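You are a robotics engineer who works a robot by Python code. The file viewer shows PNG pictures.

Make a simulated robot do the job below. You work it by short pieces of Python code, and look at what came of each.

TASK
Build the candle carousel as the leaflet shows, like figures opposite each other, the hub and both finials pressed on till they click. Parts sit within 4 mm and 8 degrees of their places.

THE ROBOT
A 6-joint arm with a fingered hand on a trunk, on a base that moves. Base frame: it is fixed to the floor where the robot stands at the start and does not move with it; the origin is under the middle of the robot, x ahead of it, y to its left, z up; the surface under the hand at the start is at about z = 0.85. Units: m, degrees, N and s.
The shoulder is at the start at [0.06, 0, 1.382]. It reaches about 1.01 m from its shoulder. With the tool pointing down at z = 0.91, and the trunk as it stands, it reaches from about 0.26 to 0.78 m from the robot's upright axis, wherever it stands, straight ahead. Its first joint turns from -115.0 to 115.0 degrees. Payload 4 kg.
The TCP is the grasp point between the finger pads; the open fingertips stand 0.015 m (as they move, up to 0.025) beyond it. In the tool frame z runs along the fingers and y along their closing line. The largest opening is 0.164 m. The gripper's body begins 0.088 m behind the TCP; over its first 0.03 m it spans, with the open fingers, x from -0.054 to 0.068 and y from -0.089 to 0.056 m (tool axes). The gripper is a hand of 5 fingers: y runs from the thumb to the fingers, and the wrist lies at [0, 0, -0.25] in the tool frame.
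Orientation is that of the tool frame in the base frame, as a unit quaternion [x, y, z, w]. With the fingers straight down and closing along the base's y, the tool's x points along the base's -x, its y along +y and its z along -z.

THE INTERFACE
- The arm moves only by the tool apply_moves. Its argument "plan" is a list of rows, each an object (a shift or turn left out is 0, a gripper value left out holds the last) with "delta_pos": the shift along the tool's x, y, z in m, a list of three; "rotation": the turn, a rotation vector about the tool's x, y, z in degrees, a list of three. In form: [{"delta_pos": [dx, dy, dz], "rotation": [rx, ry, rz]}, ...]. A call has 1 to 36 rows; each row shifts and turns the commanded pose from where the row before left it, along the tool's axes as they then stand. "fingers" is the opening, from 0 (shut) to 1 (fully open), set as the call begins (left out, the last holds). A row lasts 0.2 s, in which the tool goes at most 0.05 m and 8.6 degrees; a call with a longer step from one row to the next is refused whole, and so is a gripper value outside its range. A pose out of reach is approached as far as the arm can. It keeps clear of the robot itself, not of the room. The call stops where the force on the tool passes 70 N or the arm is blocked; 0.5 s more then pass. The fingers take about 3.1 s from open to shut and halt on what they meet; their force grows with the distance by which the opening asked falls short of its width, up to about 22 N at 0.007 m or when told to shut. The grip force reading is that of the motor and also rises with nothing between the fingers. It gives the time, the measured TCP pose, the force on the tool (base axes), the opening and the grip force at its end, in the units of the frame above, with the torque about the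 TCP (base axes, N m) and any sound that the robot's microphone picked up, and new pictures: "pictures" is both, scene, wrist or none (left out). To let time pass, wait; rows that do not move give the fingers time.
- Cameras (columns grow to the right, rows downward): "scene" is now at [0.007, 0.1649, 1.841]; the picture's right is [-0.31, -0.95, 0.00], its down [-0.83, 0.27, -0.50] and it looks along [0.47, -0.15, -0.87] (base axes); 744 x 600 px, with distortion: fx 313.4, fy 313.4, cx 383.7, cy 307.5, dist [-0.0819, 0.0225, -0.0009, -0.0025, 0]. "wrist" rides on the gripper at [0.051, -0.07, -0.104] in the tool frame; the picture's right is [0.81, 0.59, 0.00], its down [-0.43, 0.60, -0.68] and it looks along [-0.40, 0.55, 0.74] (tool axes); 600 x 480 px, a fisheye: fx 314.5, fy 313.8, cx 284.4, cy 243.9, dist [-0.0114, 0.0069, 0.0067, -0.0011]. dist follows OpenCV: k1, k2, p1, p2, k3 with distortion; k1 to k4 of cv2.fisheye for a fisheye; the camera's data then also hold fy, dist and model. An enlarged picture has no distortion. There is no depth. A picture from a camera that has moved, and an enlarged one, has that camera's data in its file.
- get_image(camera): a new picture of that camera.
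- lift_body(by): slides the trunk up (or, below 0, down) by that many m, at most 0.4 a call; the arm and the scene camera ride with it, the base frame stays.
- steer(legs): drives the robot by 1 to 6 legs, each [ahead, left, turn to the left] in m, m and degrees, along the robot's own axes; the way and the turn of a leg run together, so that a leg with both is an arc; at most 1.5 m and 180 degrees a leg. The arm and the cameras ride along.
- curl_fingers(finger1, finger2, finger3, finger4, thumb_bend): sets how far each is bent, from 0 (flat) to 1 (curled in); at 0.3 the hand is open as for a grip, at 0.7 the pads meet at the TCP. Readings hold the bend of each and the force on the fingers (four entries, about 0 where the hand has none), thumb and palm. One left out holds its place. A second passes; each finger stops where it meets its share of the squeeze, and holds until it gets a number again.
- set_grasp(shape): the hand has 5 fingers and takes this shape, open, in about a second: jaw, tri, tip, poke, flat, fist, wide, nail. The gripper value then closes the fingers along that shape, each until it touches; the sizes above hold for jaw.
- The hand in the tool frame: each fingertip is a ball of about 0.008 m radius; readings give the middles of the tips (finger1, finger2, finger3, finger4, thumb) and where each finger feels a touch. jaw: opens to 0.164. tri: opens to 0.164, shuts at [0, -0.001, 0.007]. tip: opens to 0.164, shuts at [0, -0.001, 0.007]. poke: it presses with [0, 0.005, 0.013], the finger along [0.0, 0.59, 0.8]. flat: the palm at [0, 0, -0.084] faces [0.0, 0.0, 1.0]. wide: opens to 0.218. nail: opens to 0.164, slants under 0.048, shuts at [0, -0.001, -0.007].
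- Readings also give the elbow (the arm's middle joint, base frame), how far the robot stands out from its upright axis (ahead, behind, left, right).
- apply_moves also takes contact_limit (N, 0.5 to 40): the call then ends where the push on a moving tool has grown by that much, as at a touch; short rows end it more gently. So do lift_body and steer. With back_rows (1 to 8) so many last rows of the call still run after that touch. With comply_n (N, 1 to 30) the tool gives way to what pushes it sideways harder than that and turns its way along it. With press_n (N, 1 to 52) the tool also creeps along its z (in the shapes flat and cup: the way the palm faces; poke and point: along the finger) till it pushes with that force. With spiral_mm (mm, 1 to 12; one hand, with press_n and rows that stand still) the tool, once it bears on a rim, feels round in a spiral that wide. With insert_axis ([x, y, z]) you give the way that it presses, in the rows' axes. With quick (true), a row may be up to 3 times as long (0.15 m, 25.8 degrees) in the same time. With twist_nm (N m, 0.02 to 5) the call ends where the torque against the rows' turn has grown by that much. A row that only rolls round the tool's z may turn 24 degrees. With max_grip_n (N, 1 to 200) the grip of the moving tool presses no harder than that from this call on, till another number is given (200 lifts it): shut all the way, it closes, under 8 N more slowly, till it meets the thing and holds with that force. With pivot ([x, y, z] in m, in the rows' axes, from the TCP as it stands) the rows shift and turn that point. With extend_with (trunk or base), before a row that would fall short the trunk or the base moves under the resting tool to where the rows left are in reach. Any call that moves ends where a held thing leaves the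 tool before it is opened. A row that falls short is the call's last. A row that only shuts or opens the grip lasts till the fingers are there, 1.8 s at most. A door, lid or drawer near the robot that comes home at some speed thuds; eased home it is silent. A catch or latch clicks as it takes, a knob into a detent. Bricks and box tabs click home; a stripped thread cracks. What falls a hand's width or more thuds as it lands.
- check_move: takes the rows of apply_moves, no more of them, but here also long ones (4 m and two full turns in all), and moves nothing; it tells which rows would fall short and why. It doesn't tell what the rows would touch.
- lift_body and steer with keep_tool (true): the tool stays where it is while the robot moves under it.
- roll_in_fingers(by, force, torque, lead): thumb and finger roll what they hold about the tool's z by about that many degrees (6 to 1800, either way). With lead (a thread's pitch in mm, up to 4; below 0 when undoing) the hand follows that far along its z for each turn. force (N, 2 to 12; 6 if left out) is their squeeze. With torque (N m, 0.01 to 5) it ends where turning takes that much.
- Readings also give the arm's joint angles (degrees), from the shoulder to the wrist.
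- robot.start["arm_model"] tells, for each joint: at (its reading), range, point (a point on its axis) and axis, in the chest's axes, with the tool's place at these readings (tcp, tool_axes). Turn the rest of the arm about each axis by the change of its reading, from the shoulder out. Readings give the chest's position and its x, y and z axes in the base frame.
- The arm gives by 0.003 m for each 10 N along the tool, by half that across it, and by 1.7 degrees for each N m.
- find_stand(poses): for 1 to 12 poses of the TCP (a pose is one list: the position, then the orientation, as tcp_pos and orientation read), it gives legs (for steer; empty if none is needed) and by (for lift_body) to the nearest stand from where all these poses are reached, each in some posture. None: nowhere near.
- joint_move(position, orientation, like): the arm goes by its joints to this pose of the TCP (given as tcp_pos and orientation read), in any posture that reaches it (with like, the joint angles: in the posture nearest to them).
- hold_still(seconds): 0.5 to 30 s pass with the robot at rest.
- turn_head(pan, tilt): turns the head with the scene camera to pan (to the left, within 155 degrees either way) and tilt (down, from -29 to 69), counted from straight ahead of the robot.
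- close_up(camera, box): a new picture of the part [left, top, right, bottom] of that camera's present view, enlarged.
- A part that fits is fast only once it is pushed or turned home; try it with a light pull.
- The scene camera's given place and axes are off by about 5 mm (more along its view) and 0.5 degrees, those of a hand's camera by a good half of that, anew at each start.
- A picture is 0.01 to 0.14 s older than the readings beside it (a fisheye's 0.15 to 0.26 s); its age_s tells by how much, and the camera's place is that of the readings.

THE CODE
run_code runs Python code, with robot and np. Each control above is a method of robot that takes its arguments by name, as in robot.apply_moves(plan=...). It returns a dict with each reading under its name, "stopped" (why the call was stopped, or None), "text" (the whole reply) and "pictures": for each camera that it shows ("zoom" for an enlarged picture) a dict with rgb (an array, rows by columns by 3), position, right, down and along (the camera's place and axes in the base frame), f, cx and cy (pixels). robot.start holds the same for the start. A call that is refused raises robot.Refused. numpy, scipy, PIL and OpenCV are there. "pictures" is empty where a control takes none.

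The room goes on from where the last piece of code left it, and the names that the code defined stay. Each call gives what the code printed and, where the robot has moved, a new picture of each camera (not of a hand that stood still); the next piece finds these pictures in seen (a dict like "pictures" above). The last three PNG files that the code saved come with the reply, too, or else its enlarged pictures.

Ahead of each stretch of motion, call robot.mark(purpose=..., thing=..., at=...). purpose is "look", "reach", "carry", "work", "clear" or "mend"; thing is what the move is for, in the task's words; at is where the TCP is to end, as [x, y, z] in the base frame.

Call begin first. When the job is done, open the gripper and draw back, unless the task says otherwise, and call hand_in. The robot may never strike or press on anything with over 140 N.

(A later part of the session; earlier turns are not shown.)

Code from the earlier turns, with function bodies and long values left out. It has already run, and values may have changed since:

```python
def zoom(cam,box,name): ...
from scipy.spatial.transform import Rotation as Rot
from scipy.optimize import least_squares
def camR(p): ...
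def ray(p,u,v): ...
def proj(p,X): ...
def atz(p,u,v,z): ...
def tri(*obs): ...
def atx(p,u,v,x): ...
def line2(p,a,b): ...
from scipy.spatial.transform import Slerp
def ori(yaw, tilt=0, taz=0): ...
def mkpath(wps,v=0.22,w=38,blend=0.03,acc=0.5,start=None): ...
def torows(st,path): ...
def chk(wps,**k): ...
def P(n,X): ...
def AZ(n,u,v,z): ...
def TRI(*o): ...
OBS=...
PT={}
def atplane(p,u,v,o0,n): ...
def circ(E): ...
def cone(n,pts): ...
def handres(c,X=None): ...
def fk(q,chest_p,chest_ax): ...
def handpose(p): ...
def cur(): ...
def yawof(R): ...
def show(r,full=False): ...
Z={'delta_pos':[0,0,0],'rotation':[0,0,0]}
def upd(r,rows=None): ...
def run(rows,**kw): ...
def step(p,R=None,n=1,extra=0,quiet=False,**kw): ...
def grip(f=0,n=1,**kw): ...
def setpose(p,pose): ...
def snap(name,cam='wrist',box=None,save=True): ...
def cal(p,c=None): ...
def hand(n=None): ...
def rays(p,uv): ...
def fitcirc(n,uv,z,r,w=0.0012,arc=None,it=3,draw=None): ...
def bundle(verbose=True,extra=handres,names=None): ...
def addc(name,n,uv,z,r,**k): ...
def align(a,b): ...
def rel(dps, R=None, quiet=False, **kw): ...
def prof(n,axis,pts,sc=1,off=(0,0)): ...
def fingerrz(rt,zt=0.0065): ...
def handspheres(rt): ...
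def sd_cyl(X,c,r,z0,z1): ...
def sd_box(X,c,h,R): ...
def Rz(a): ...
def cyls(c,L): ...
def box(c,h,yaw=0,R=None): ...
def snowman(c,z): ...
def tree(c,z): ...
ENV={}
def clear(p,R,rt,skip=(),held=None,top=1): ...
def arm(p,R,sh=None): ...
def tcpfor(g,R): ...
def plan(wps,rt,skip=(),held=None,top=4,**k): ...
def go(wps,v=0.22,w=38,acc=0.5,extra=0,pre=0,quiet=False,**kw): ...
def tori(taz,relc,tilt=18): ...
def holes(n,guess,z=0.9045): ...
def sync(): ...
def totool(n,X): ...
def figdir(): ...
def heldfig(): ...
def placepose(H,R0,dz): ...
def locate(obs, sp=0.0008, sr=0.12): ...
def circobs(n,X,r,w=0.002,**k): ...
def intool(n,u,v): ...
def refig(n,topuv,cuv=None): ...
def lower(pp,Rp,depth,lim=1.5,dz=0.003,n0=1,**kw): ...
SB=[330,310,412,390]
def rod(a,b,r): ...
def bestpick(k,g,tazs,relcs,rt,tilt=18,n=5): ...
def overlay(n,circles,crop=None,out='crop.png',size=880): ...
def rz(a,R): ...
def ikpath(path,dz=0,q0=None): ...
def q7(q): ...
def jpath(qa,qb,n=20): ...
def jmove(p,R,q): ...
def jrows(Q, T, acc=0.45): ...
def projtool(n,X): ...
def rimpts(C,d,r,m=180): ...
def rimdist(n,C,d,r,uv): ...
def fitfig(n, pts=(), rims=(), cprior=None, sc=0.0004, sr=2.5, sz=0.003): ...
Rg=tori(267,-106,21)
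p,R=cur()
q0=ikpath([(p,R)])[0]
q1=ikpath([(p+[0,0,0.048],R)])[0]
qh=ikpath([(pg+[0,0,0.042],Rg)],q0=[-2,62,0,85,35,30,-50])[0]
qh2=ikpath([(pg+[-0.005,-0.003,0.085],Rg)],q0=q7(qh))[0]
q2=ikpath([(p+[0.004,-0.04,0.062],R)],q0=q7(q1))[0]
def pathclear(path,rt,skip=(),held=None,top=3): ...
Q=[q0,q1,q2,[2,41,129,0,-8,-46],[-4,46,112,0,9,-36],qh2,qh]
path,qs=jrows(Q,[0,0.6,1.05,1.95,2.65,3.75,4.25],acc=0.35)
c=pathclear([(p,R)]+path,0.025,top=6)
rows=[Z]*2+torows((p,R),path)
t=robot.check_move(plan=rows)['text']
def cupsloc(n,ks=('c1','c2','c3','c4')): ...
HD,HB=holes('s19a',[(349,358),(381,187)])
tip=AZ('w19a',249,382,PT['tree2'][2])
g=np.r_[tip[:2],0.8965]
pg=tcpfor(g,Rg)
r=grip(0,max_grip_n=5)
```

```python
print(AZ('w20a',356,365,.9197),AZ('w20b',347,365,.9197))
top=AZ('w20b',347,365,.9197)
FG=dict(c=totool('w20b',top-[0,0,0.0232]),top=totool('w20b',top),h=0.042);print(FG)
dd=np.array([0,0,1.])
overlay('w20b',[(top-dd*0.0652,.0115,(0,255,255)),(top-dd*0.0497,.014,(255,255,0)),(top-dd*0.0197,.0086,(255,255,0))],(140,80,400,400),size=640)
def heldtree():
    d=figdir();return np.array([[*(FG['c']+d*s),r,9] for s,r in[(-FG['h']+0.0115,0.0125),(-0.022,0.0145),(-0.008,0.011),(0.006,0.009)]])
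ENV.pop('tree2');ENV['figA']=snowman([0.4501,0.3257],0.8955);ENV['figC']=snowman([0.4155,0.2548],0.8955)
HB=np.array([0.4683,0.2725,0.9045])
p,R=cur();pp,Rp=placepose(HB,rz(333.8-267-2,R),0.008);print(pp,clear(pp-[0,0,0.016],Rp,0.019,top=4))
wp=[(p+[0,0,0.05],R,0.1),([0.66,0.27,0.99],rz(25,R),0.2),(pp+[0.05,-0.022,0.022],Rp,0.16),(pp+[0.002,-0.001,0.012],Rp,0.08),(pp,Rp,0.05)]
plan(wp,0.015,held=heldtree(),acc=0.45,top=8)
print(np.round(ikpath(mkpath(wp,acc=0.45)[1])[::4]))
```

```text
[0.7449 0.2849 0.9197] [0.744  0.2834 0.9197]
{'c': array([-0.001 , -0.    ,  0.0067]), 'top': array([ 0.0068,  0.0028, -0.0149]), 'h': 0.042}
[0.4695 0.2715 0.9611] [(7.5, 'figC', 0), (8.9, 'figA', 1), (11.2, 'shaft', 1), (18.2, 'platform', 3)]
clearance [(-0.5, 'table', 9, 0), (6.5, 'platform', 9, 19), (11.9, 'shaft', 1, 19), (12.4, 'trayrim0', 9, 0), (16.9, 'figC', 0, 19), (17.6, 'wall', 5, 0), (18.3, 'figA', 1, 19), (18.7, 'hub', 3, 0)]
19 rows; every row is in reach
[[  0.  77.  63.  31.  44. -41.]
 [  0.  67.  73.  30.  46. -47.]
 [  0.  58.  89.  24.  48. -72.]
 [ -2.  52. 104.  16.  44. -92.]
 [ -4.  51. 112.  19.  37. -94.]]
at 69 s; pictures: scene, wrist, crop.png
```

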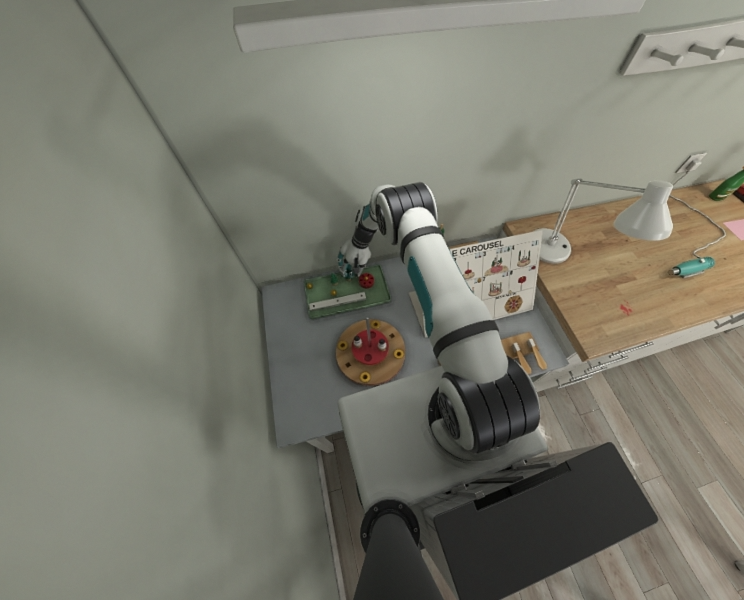

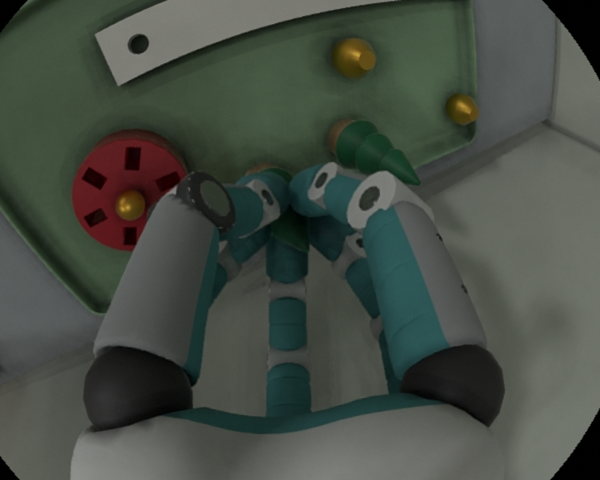

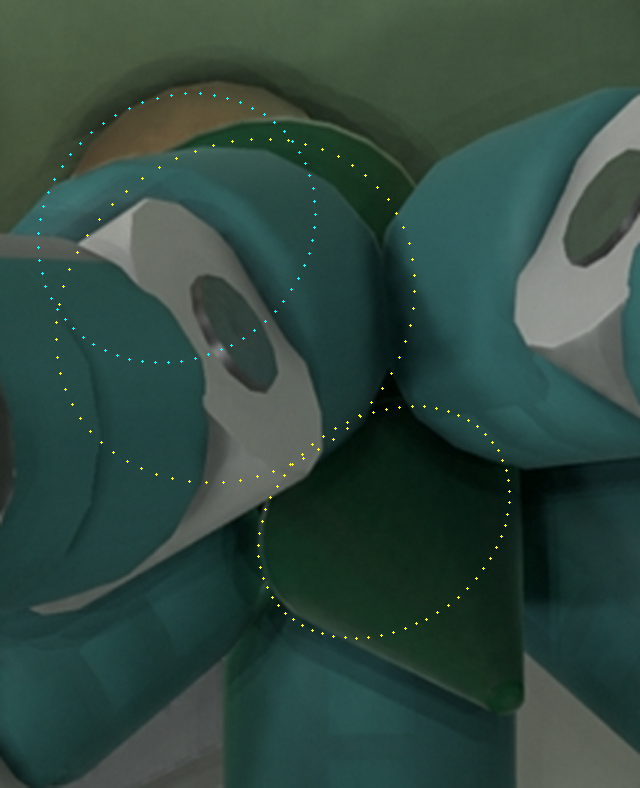

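```python
pp,Rp=placepose(HB,rz(333.8-267-2,R),0.013)
wp=[(p+[0,0,0.05],R,0.1),([0.66,0.27,0.99],rz(25,R),0.2),(pp+[0.05,-0.022,0.018],Rp,0.16),(pp+[0.003,-0.001,0.006],Rp,0.08),(pp,Rp,0.05)]
robot.mark(purpose='carry',thing='tree',at=pp.tolist())
r=go(wp,acc=0.45)
snap('w21a','wrist',[200,130,380,330])
snap('w21b','wrist',[150,0,520,250])
snap('s21a','scene',SB)
```

```text
pose [0.4693 0.2713 0.967 ] z [-0.3191  0.1704 -0.9323] yaw -8.14 {'stopped': None, 'tcp_pos': [0.469, 0.271, 0.9668], 'contact_force': [-0.7, 0.7, 0.9], 'ft_torque': [-0.02, 0.0, -0.02], 'opening': 0.0098, 'grasp_force': 5.1, 'finger forces': [5.9, 6.0, 4.8, 6.3, 5.7, 0.0], 'joint angles': [-4.5, 50.6, 0.0, 112.0, 18.9, 36.9, -94.6]}
  extra {'touch': [[0.0076, -0.0019, 0.0067], [0.0059, 0.0077, 0.0072], [-0.0057, 0.0082, 0.006], [-0.0118, -0.0022, 0.0123], [0.0006, -0.0087, 0.0072]]}
  err mm [-0.1248 -0.2159  0.905 ] deg [0.0658 0.1638 0.0612]
at 73 s; pictures: scene, wrist, w21a.png, w21b.png, s21a.png
```

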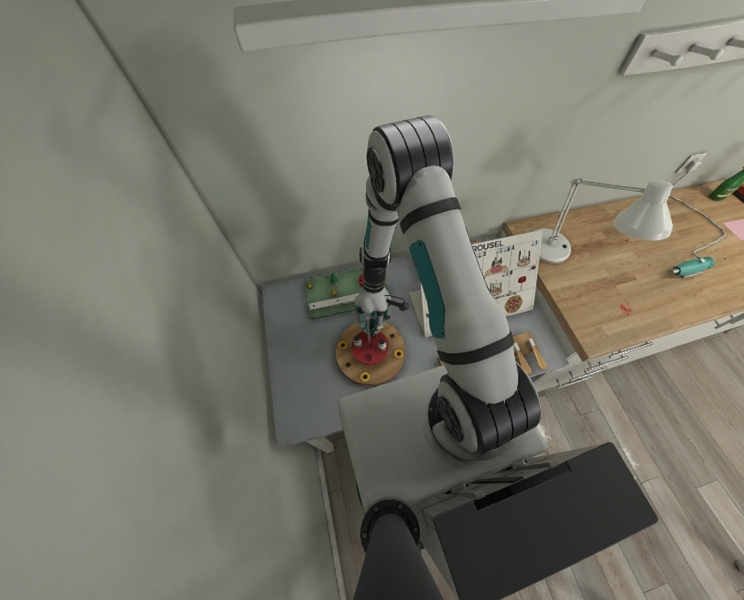

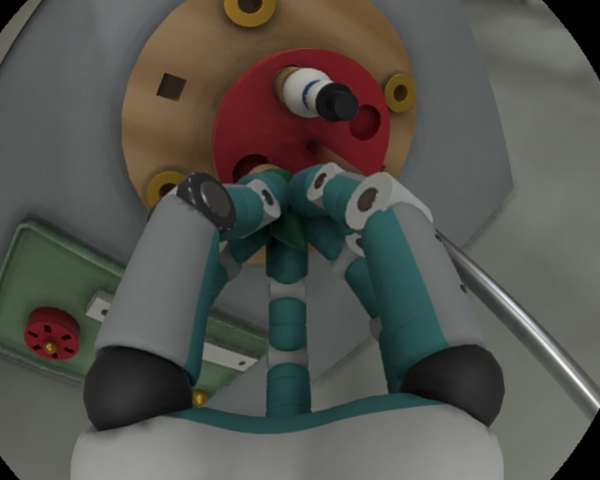

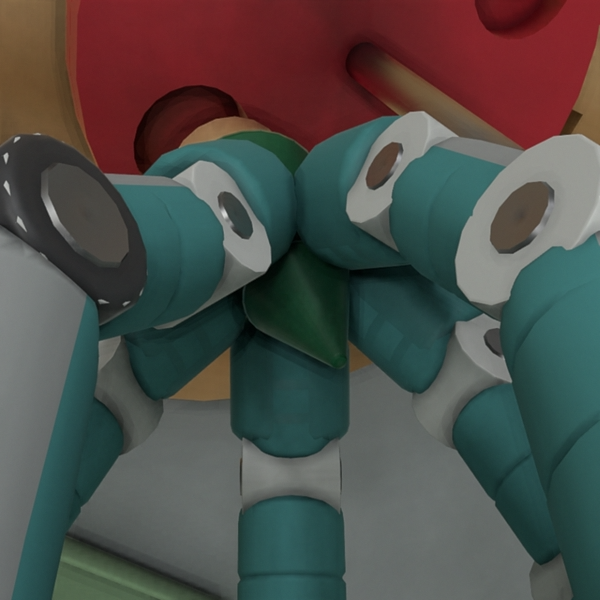

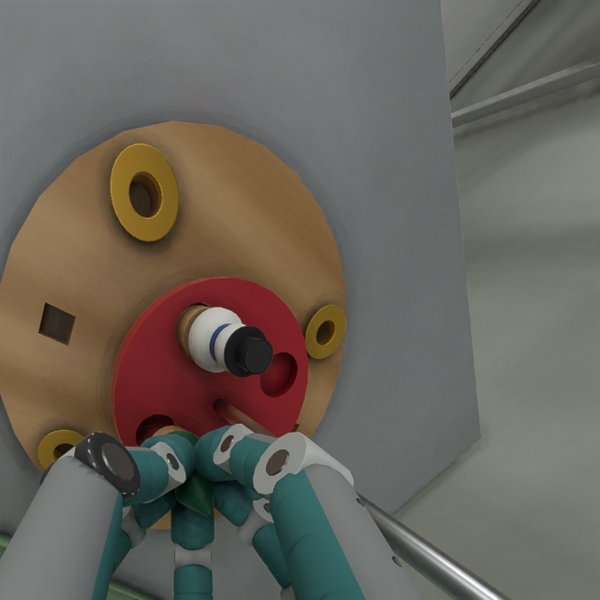

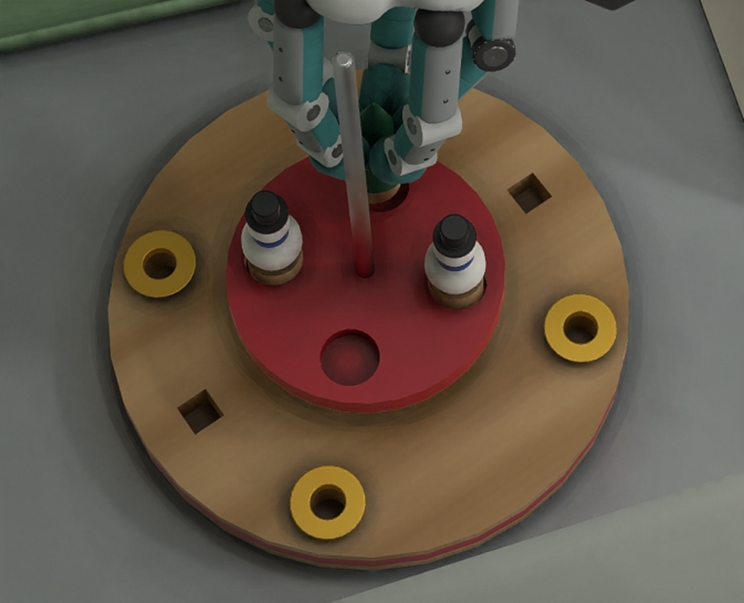

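```python
def rimfit(n,ax,pts,z0,r0):
    def f(x):return [(np.linalg.norm(AZ(n,u,v,x[0])[:2]-ax[:2])-x[1])*1000 for u,v in pts]
    s=least_squares(f,[z0,r0],x_scale=.001);return s.x,np.round(s.fun,2)
t2=AZ('w20a',356,365,.9197)
print('low',rimfit('w20a',t2,[(265,132),(300,148),(319,185),(172,240),(205,273)],.87,.014))
print('low1',rimfit('w19b',PT['tree1'],[(62,515),(90,462),(130,452),(163,470),(80,570),(105,583)],.87,.014))
print('base',rimfit('w19b',PT['tree1'],[(50,503),(66,467),(100,454),(60,543)],.8545,.0115))
print('toprim',rimfit('w20a',t2,[(253,295),(275,256),(320,241),(350,260),(262,325)],.9,.0086))
snap('w21c','wrist',[215,0,285,45],save=False);snap('w21d','wrist',[335,60,425,150],save=False)
locate([circobs('w21b',PT['c4'],.0075,w=0.0015),circobs('w21d',PT['c3'],.0075,w=0.0015),('w21b',PT['s1'],57,323.5)])
print('hole D',fitcirc('w21d',P('w21d',HD),.9045,.0125,arc=(60,270))[1:],HD)
print('hole B',[np.linalg.norm(AZ('w21a',u,v,.9045)[:2]-HB[:2]) for u,v in[(134,150),(145,112),(170,91),(200,85),(228,93),(243,110)]])
```

```text
low (array([0.8699, 0.0147]), array([ 0.1 ,  0.22,  0.3 , -0.4 , -0.22]))
low1 (array([0.8687, 0.0148]), array([-0.11,  0.49, -0.29, -0.01, -0.42,  0.35]))
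base (array([0.8546, 0.0119]), array([-0.15,  0.19, -0.21,  0.18]))
toprim (array([0.8993, 0.0087]), array([-0.3 ,  0.02,  0.24,  0.24, -0.2 ]))
   w21b [145.  194.8] [0.3883 0.2057 0.8766] 7.47 0.9
   w21d [393.4 253.3] [0.3477 0.3328 0.8765] 7.42 1.0
locate ('wrist', 33) [ 0.33  0.8  -0.17] [-0.01 -0.07  0.13] res mm [0.2  0.19 0.31]
hole D (array([0.396 , 0.308 , 0.9045]), np.float64(0.012595647791841743), 0.9245283018867925) [0.3965 0.3078 0.9045]
hole B [np.float64(0.01198974293036575), np.float64(0.012244017502852691), np.float64(0.012443876602826007), np.float64(0.012625746843218216), np.float64(0.013039841175649809), np.float64(0.012975266972930388)]
at 73 s; pictures: 202_zoom.png, 203_zoom.png
```

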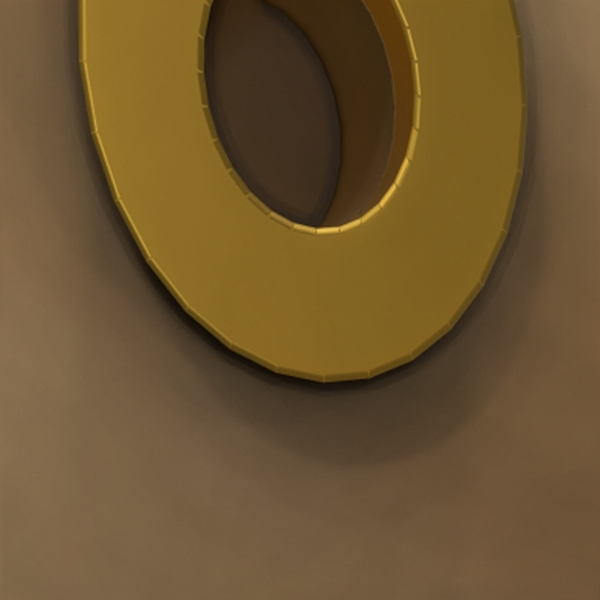

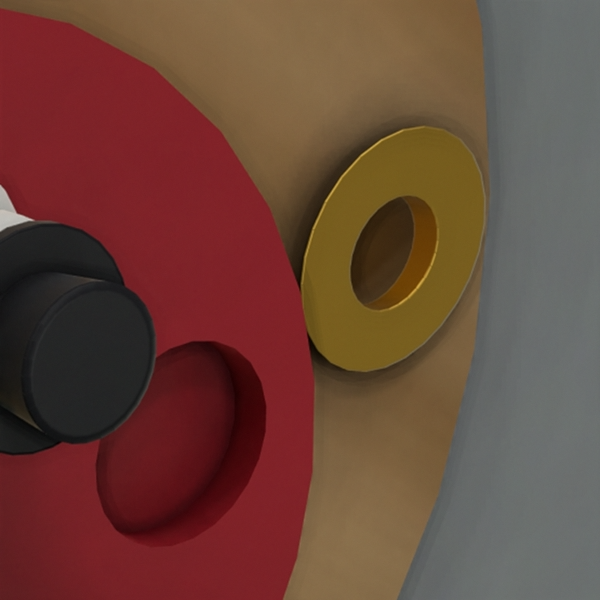

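```python
def circfix(n,pts,z,r,c0):
    E=np.array([AZ(n,u,v,z)[:2] for u,v in pts]);s=least_squares(lambda x:np.r_[(np.linalg.norm(E-x,axis=1)-r)/0.0001,(x-c0[:2])/0.001],c0[:2],x_scale=.001);print('circle',s.x,np.round(s.fun,1));return np.r_[s.x,z]
HB2=circfix('w21a',[(134,150),(145,112),(170,91),(200,85),(228,93),(243,110)],.9045,.0125,HB)
LOW=(-0.0269,.0146);TOPR=(0.003,.0087)
for k in range(2):fitfig('w21a',[(0.0232,(341,365))],[(-0.042,.0117,u) for u in[(185,139),(205,123),(228,117),(255,120)]]+[(*LOW,u) for u in[(235,134),(265,131),(290,139),(306,152)]]+[(*TOPR,(243,295))],cprior=[-0.001,0,0],sc=0.0006,sr=6)
hp,hR=hand();dd=hR.apply(figdir());c=hp+hR.apply(FG['c']);b=c-dd*FG['h'];print(b,HB2,dd,'lean',np.degrees(np.arccos(-figdir()[2])))
overlay('w21a',[(b,.0117,(0,255,255),dd),(c+dd*LOW[0],LOW[1],(255,255,255),dd),(c+dd*TOPR[0],TOPR[1],(255,255,255),dd),(HB2,.0125,(255,255,0))],(120,60,400,380),size=700,out='crop.png')
cupsloc('s21a')
overlay('s21a',[(b,.0117,(0,255,255),dd),(c+dd*LOW[0],LOW[1],(255,255,255),dd),(c+dd*0.0232,.001,(255,255,255),dd),(HB2,.0125,(255,255,0))],(320,90,440,230),size=600,out='crop2.png')
```

```text
circle [0.4679 0.2728] [-0.1  0.4 -0.1 -0.9  1.2 -0.4 -0.4  0.3]
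fig c [-0.56  0.17  6.72] moved [0.48 0.18 0.01] turned [ 3.87 -0.46] res [-0.4 -0.1 -0.3 -0.  -0.4  0.3 -0.1  0.5  0.2 -0.3  0.4  0.7  0.3  0.   0.6 -0.1]
fig c [-0.55  0.16  6.71] moved [ 0.   -0.01 -0.01] turned [ 0.01 -0.01] res [-0.5 -0.1 -0.2  0.  -0.4  0.3 -0.1  0.5  0.2 -0.3  0.4  0.7  0.3 -0.   0.  -0. ]
[0.4663 0.2757 0.9185] [0.4679 0.2728 0.9045] [ 0.0407 -0.0565  0.9976] lean 17.638911108093918
locate ('scene', 33) [-0.16  0.    0.27] [ 0.  0. -0.] res mm [0.13 0.04 0.13]
at 73 s; pictures: crop.png, crop2.png
```

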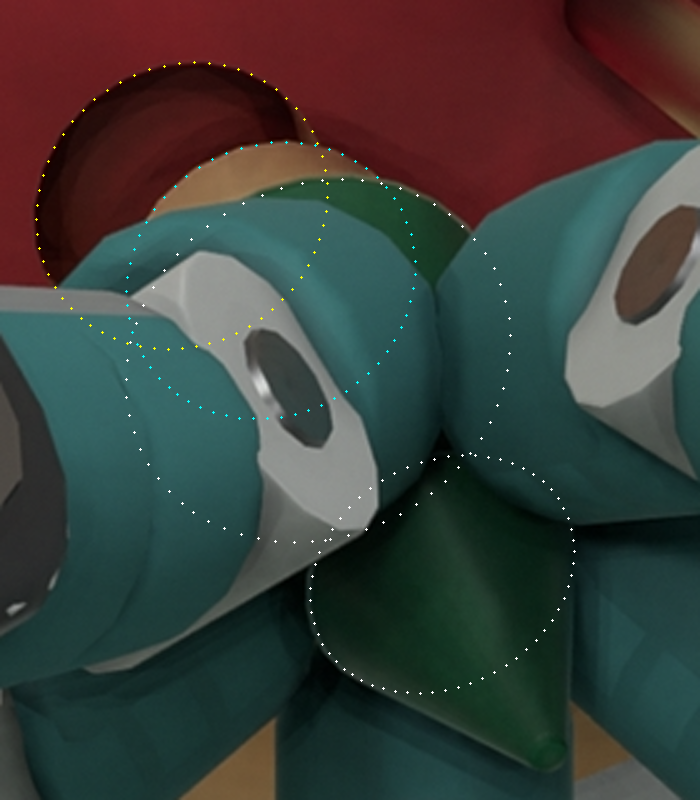

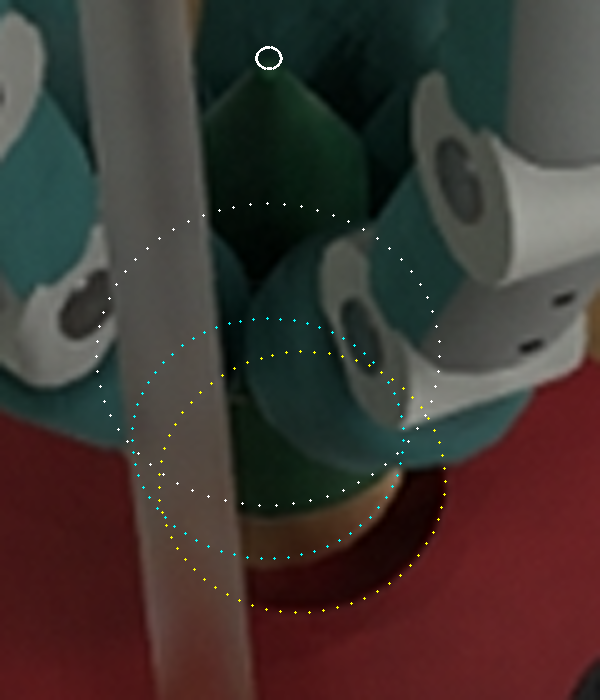

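```python
def rimdistW(n,C,d,r,uv):
    U=P(n,rimpts(C,d,r,360));D=U-uv;i=np.argmin((D**2).sum(1));c=U.mean(0);nn=U[min(i+1,359)]-U[max(i-1,0)];nn=np.array([-nn[1],nn[0]]);nn/=np.linalg.norm(nn)
    if nn@(U[i]-c)<0:nn=-nn
    return -(D[i]@nn)
def fitfig2(pts=(),rims=(),cprior=None,sc=0.0006,sr=6,sz=0.003):
    # pts: (picture,s,uv); rims: (picture,s,r,uv); all at the present resting pose
    hp,hR=hand();c0=FG['c'].copy();d0=figdir();L=np.linalg.norm(FG['top']-c0);B=align([0,0,1],d0).as_matrix();cp=c0 if cprior is None else np.array(cprior)
    def un(x):
        d=d0+B@[x[3],x[4],0];return c0+x[:3],d/np.linalg.norm(d)
    def sg(n):
        p=cal(n);return max(1.0,0.00022*p['f']/np.linalg.norm(hp-p['position']))
    def f(x):
        c,d=un(x);C=hp+hR.apply(c);D=hR.apply(d);out=[]
        for n,s,uv in pts:out+=list((P(n,C+D*s)-uv)/sg(n))
        for n,s,r,uv in rims:out.append(rimdistW(n,C+D*s,D,r,np.array(uv,float))/sg(n))
        return np.r_[out,(c-cp)[:2]/sc,x[2]/sz,x[3:]/np.radians(sr)]
    s=least_squares(f,np.zeros(5),x_scale=[.001]*3+[.02]*2,jac=lambda x:np.array([(f(x+e)-f(x-e))/(2*e.sum()) for e in np.diag([5e-5]*3+[1e-3]*2)]).T)
    c,d=un(s.x);FG['c']=c;FG['top']=c+d*L;D=hR.apply(d)
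    print('fig c',np.round(c*1000,2),'moved',np.round(s.x[:3]*1000,2),'turned',np.round(np.degrees(s.x[3:]),2),'res',np.round(s.fun,1),'\n bottom',hp+hR.apply(c)-D*FG['h'],'dir',D)
def cc(u,v,x0,y0,s):return (x0+u/s-.5,y0+v/s-.5)
fitfig2([('w21a',0.0232,(341,365)),('s21a',0.0232,cc(269,72,320,90,5))],
 [('w21a',-0.042,.0117,u) for u in[(185,139),(205,123),(228,117),(255,120)]]+[('w21a',*LOW,u) for u in[(235,134),(265,131),(290,139),(306,152)]]+[('w21a',*TOPR,(243,295))]
 +[('s21a',*LOW,cc(*u,320,90,5)) for u in[(270,517),(340,502)]]+[('s21a',-0.042,.0117,cc(*u,320,90,5)) for u in[(270,568),(330,557),(380,520),(403,478)]],cprior=[-0.001,0,0])
sync()
pp,Rp=placepose(HB2,cur()[1],0.005);print(pp-cur()[0],clear(pp-[0,0,0.014],Rp,0.019,top=4))
```

```text
fig c [-0.75  0.55  7.59] moved [-0.2   0.39  0.89] turned [0.08 0.24] res [-0.6 -1.2 -1.4 -1.6 -0.3 -0.4 -1.1 -0.5 -0.5 -0.1 -0.5 -1.   0.8  1.   1.1  0.6  1.3  1.5  1.6  0.4  0.9  0.3  0.   0. ] 
 bottom [0.4661 0.2761 0.9177] dir [ 0.0443 -0.0539  0.9976]
[-0.0005 -0.0007 -0.0079] [(6.6, 'figC', 0), (7.6, 'figA', 1), (10.6, 'shaft', 1), (19.0, 'platform', 3)]
at 73 s; pictures: none, as the robot has not moved
```

```python
robot.mark(purpose='carry',thing='tree',at=(pp-[0,0,0.013]).tolist())
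r=lower(pp,Rp,0.0145,lim=1.5,dz=0.002,n0=3)
snap('w22a','wrist',[200,130,380,330])
snap('s22a','scene',SB)
```

```text
pose [0.4679 0.2717 0.9484] z [-0.275   0.1208 -0.9538] yaw -8.29 {'stopped': "stopped in row 11: the force on the tool changed by as much as was asked; the commanded pose now lies on the row's line, as far along as the tool got", 'tcp_pos': [0.4682, 0.2712, 0.9481], 'contact_force': [1.0, -0.5, 0.2], 'ft_torque': [-0.01, -0.04, -0.01], 'opening': 0.0093, 'grasp_force': 3.3, 'finger forces': [4.3, 5.1, 3.4, 5.1, 5.4, 0.0], 'joint angles': [-6.1, 51.9, 0.0, 113.1, 16.8, 31.3, -91.3]}
  extra {'touch': [[0.0083, -0.0029, 0.0067], [0.0066, 0.0067, 0.0067], [-0.0064, 0.0084, 0.006], [-0.0116, -0.002, 0.0109], [0.0014, -0.0086, 0.007]], 'stopped in row 11': "the force on the tool changed by as much as was asked; the commanded pose now lies on the row's line, as far along as the tool got"}
  sank mm [ -1.2285   0.2488 -10.5439]
at 76 s; pictures: scene, wrist, w22a.png, s22a.png
```

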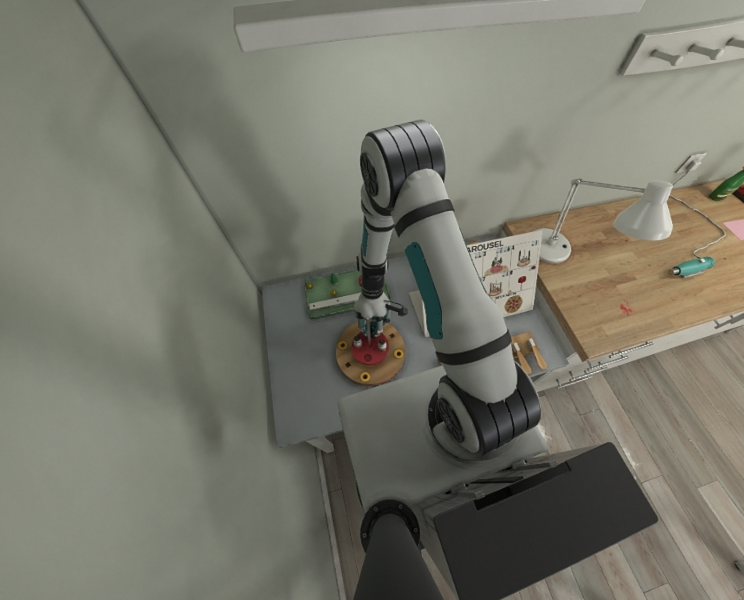

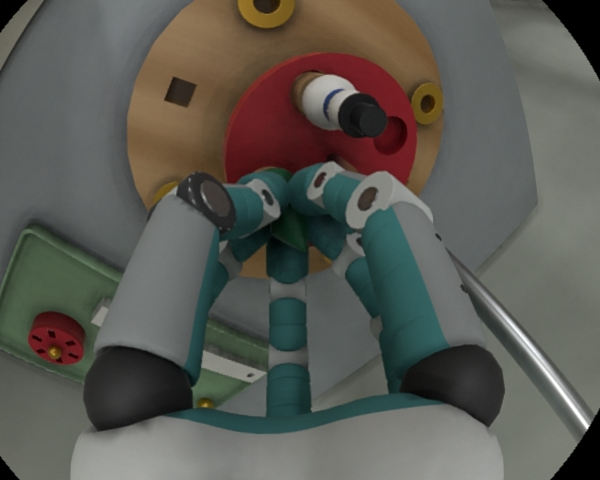

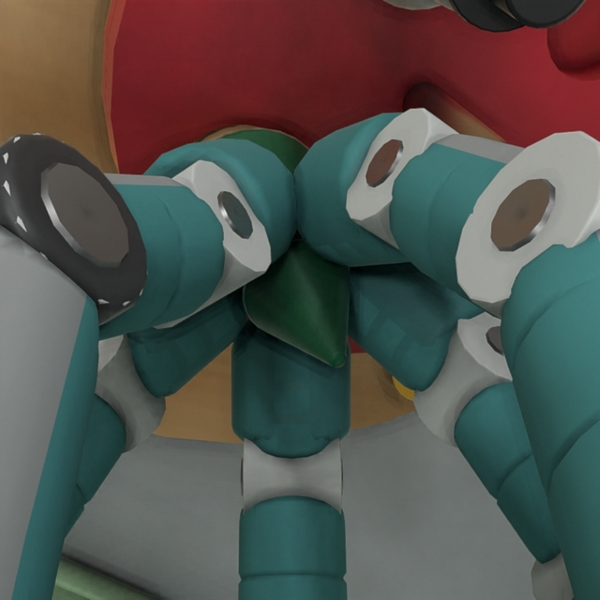

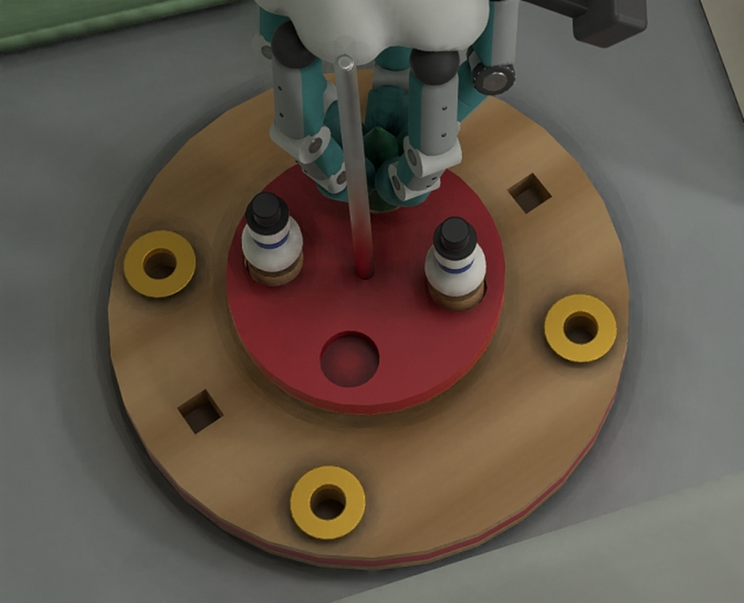

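```python
ENV['figB']=tree(HB2,0.8965)
Rg=tori(136,108,21);g=np.r_[PT['tree1'][:2],0.8965];pg=tcpfor(g,Rg);print(clear(pg,Rg,0.0235,top=3))
p,R=cur()
wp=[(p+[0.001,-0.0005,0.035],R,0.08),(p+[0.04,-0.01,0.058],R,0.14),([0.64,0.31,1.01],ori(3,8,110),0.2),(pg+[-0.004,0,0.07],Rg,0.18),(pg+[0,0,0.04],Rg,0.08)]
st,path=mkpath(wp,acc=0.4);c=pathclear([st]+path,0.021,top=6);print(len(path));assert c['shaft']>5 and c['wall']>5
robot.mark(purpose='reach',thing='tree',at=path[-1][0].tolist())
r=go(wp,acc=0.4,pre=2,fingers=0.16)
snap('w23a','wrist',[200,90,380,270])
snap('s23a','scene',SB)
print(P('w23a',PT['tree1']))
```

```text
[(1.6, 'tree1', 1), (12.1, 'fin2', 1), (25.1, 'table', 1)]
clearance [(-1.5, 'figB', 3, 0), (5.5, 'figC', 0, 0), (6.7, 'figA', 1, 0), (8.4, 'tree1', 1, 15), (9.6, 'shaft', 1, 0), (21.9, 'platform', 3, 0)]
15
pose [0.7395 0.3395 0.9408] z [ 0.2537 -0.2542 -0.9333] yaw 9.99 {'stopped': None, 'tcp_pos': [0.7401, 0.3399, 0.9406], 'contact_force': [-0.3, -0.1, 0.2], 'ft_torque': [-0.01, -0.01, 0.0], 'opening': 0.0265, 'grasp_force': 0.0, 'finger forces': [0.1, 0.0, 0.0, 0.0, 0.1, 0.1], 'joint angles': [-19.8, 68.2, 0.0, 74.8, -36.5, 33.0, -50.1]}
  err mm [-0.2343 -1.8856 -1.7352] deg [-0.3003  0.2277 -0.0812]
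[325.8934 413.49  ]
at 80 s; pictures: scene, wrist, w23a.png, s23a.png
```

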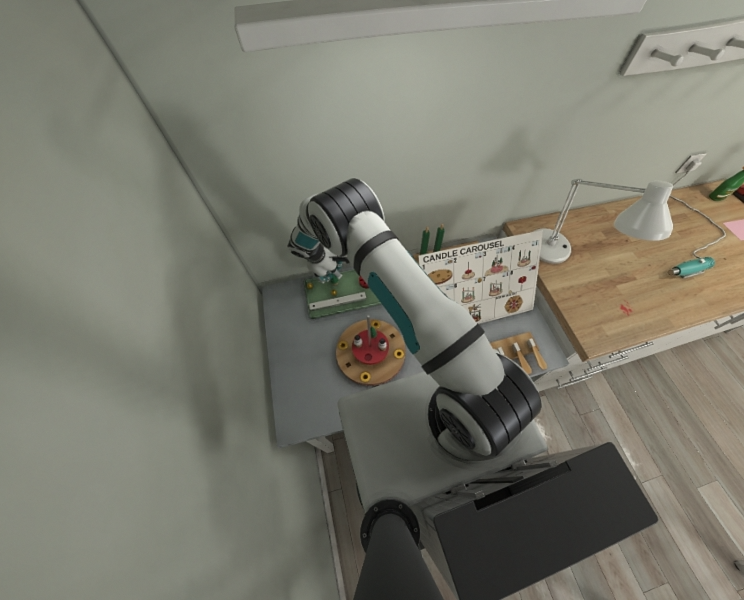

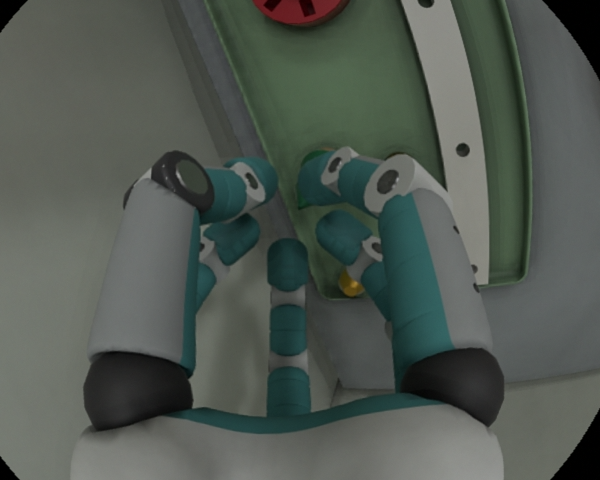

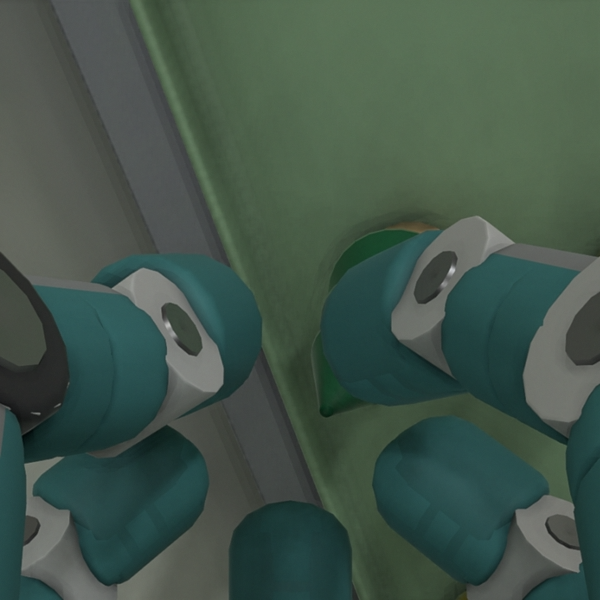

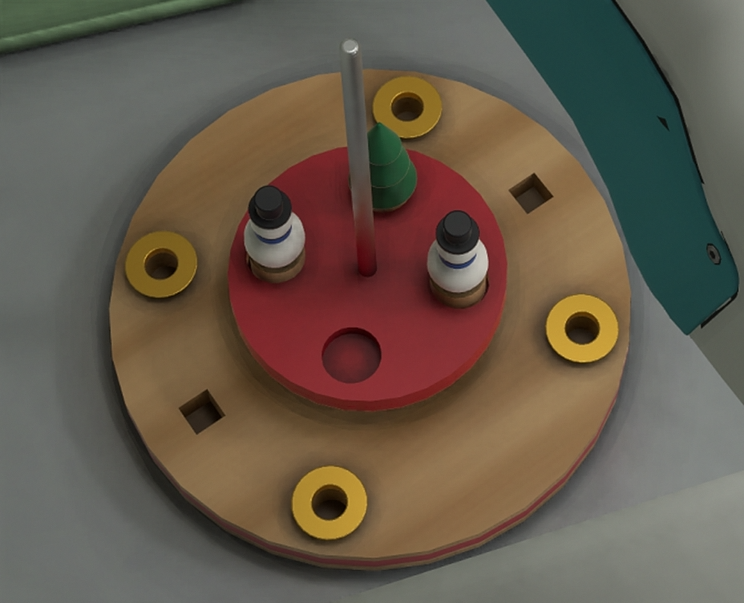

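```python
tip=AZ('w23a',325,413,PT['tree1'][2]);print(tip)
g=np.r_[tip[:2],0.8965];pg=tcpfor(g,Rg)
robot.mark(purpose='reach',thing='tree',at=pg.tolist())
r=go([(pg+[0,0,0.028],Rg,0.06),(pg,Rg,0.06)],acc=0.35,fingers=0.19)
r=grip(0,max_grip_n=5)
snap('w24a','wrist',[200,130,380,330])
cupsloc('s23a')
HD=fitcirc('s23a',(351,355),.9052,.0125)[1];print(HD,'shaft top',AZ('s23a',350,47,1.095),'hats',AZ('s23a',268,199,0.9595),AZ('s23a',457,223,0.9595),'tree',AZ('s23a',379,124,0.961))
```

```text
[0.7415 0.3397 0.9195]
pose [0.7399 0.3418 0.9035] z [ 0.2597 -0.2491 -0.933 ] yaw 9.95 {'stopped': None, 'tcp_pos': [0.7397, 0.3419, 0.9036], 'contact_force': [-0.2, -0.3, 0.5], 'ft_torque': [0.02, 0.01, -0.02], 'opening': 0.0304, 'grasp_force': 0.0, 'finger forces': [0.0, 0.0, 0.1, 0.1, 0.0, 0.1], 'joint angles': [-20.0, 73.4, 0.0, 71.1, -38.4, 31.3, -47.5]}
  err mm [0.1277 0.5547 0.8883] deg [-0.0016 -0.1271 -0.0331]
pose [0.7401 0.3422 0.9039] z [ 0.2606 -0.2492 -0.9327] yaw 9.92 {'stopped': None, 'tcp_pos': [0.7404, 0.3432, 0.9041], 'contact_force': [0.1, -0.7, 1.5], 'ft_torque': [0.04, 0.01, -0.01], 'opening': 0.0116, 'grasp_force': 5.0, 'finger forces': [3.1, 3.1, 2.9, 3.0, 3.9, 0.1], 'joint angles': [-20.0, 73.3, 0.0, 71.1, -38.4, 31.4, -47.6]}
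  extra {'mean force': [-0.06, 0.01, 0.76], 'touch': [[0.0086, -0.0008, 0.0094], [0.0071, 0.0101, 0.0114], [-0.0054, 0.0078, 0.0085], [-0.0087, -0.0019, 0.0068], [0.0, -0.0082, 0.0064]]}
  tips [[0.0147, -0.0042, 0.0071], [0.01, 0.0141, 0.0067], [-0.0085, 0.0119, 0.0075], [-0.0138, -0.0046, 0.0073], [-0.0007, -0.0144, 0.0071]]
locate ('scene', 36) [-0.18  0.02  0.37] [ 0.    0.01 -0.01] res mm [0.15 0.23 0.07 0.15]
[0.3969 0.3074 0.9052] shaft top [0.4372 0.2862 1.095 ] hats [0.4515 0.324  0.9595] [0.4174 0.2536 0.9595] tree [0.4695 0.271  0.961 ]
at 83 s; pictures: scene, wrist, w24a.png
```

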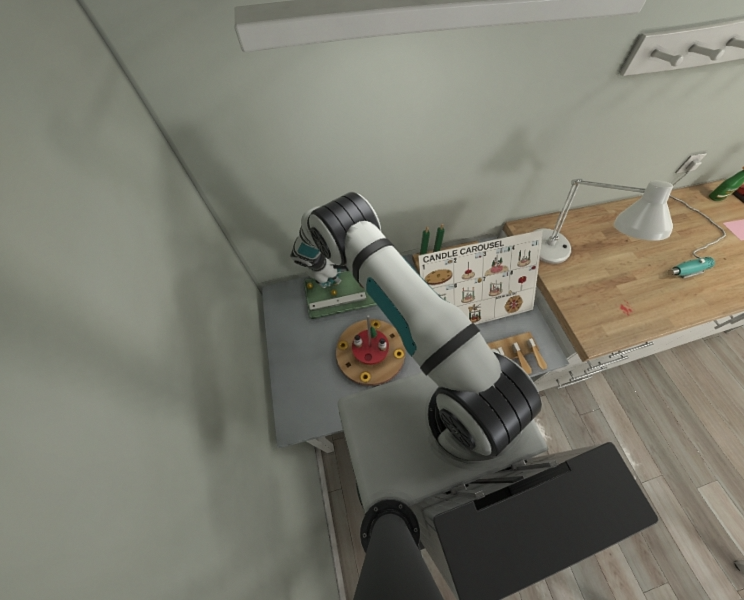

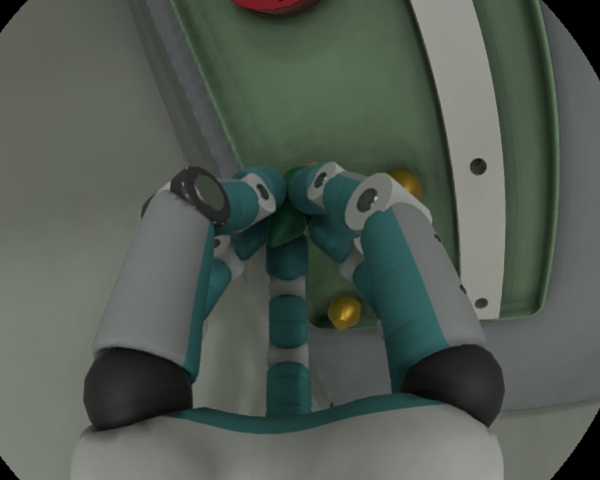

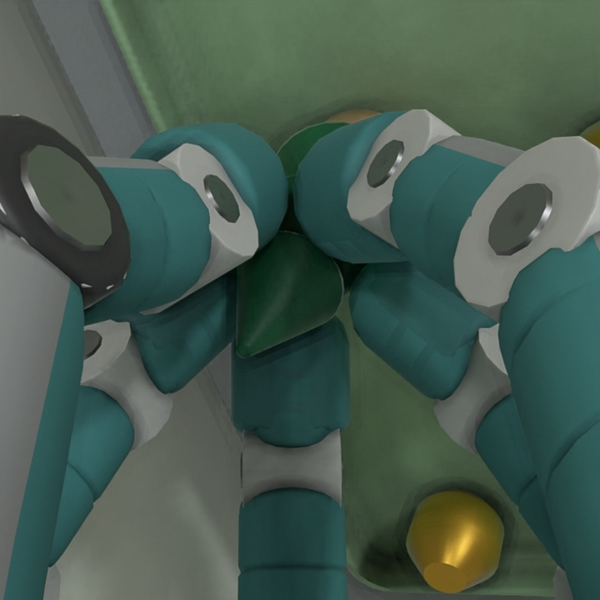

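```python
top=AZ('w24a',241,354,.9195);print(top)
FG=dict(c=totool('w24a',top-[0,0,0.0232]),top=totool('w24a',top),h=0.042);print(FG)
ENV.pop('tree1');ENV['figA']=snowman([0.451,0.3245],0.8955);ENV['figC']=snowman([0.4165,0.254],0.8955)
ENV['shaft']=rod([0.432,0.29,0.87],[0.4345,0.288,1.093],0.005)
p,R=cur();pp,Rp=placepose(HD,rz(153.8-136,R),0.013);print(pp,clear(pp-[0,0,0.021],Rp,0.02,top=4))
wp=[(p+[0,0,0.05],R,0.1),([0.62,0.385,0.995],rz(0,R),0.2),([0.46,0.42,1.0],rz(8,R),0.2),([0.375,0.385,0.995],Rp,0.16),(pp+[-0.028,0.024,0.015],Rp,0.12),(pp+[-0.003,0.002,0.006],Rp,0.08),(pp,Rp,0.05)]
plan(wp,0.016,held=heldtree(),acc=0.45,top=8)
print(np.round(ikpath(mkpath(wp,acc=0.45)[1])[::2]))
```

```text
[0.742  0.3403 0.9195]
{'c': array([0.0002, 0.0001, 0.0081]), 'top': array([-0.0047, -0.0066, -0.0136]), 'h': 0.042}
[0.3945 0.3087 0.9671] [(8.4, 'figC', 4), (9.1, 'figA', 3), (10.8, 'shaft', 4), (18.8, 'platform', 1)]
clearance [(-0.7, 'table', 9, 0), (11.5, 'platform', 9, 21), (11.7, 'shaft', 4, 21), (17.4, 'fin2', 1, 0), (18.4, 'trayrim0', 9, 0), (20.7, 'figC', 4, 21), (21.5, 'figA', 3, 21), (36.5, 'wall', 3, 0)]
21 rows; every row is in reach
[[ -20.   73.   71.  -38.   32.  -48.]
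 [ -20.   69.   74.  -37.   32.  -49.]
 [ -23.   61.   85.  -40.   31.  -43.]
 [ -28.   53.   98.  -45.   29.  -32.]
 [ -34.   47.  111.  -54.   25.  -20.]
 [ -41.   43.  121.  -64.   23.   -5.]
 [ -46.   40.  132.  -82.   21.   14.]
 [ -47.   39.  140. -106.   21.   36.]
 [ -42.   41.  144. -123.   23.   48.]
 [ -36.   43.  143. -130.   25.   50.]
 [ -35.   44.  142. -132.   25.   50.]]
at 83 s; pictures: scene, wrist
```

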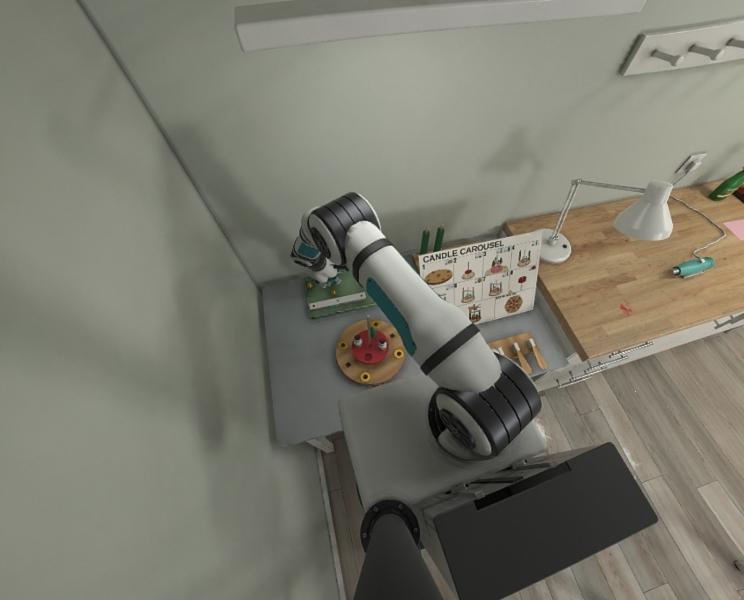

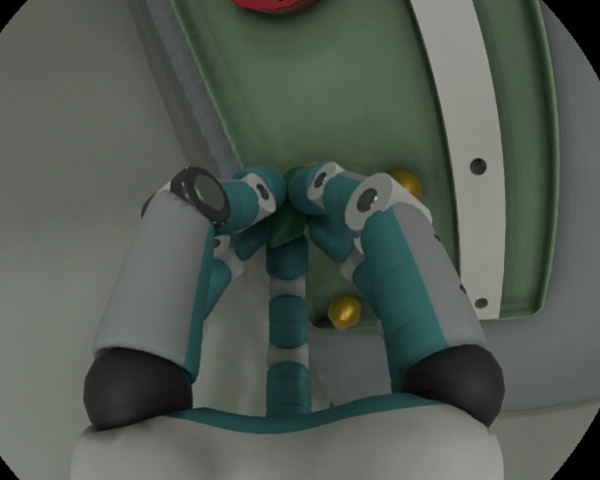

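```python
robot.mark(purpose='carry',thing='tree',at=pp.tolist())
r=go([(p+[0,0,0.035],R,0.08)],acc=0.3)
snap('w25a','wrist',[200,130,380,330])
```

```text
pose [0.7403 0.3417 0.9389] z [ 0.2615 -0.2487 -0.9326] yaw 9.92 {'stopped': None, 'tcp_pos': [0.7416, 0.3411, 0.9392], 'contact_force': [0.0, -0.5, -1.0], 'ft_torque': [0.0, 0.02, 0.03], 'opening': 0.0114, 'grasp_force': 4.5, 'finger forces': [4.8, 6.1, 5.0, 4.8, 5.8, 0.0], 'joint angles': [-19.9, 68.3, 0.0, 75.1, -37.4, 32.1, -48.8]}
  extra {'touch': [[0.0089, -0.0026, 0.0064], [0.0073, 0.0102, 0.0109], [-0.0053, 0.0079, 0.0068], [-0.0076, -0.0013, 0.0053], [0.0004, -0.0078, 0.0059]]}
  err mm [ 0.2058 -0.5406 -0.0137] deg [ 0.0255 -0.0484  0.0065]
at 84 s; pictures: scene, wrist, w25a.png
```

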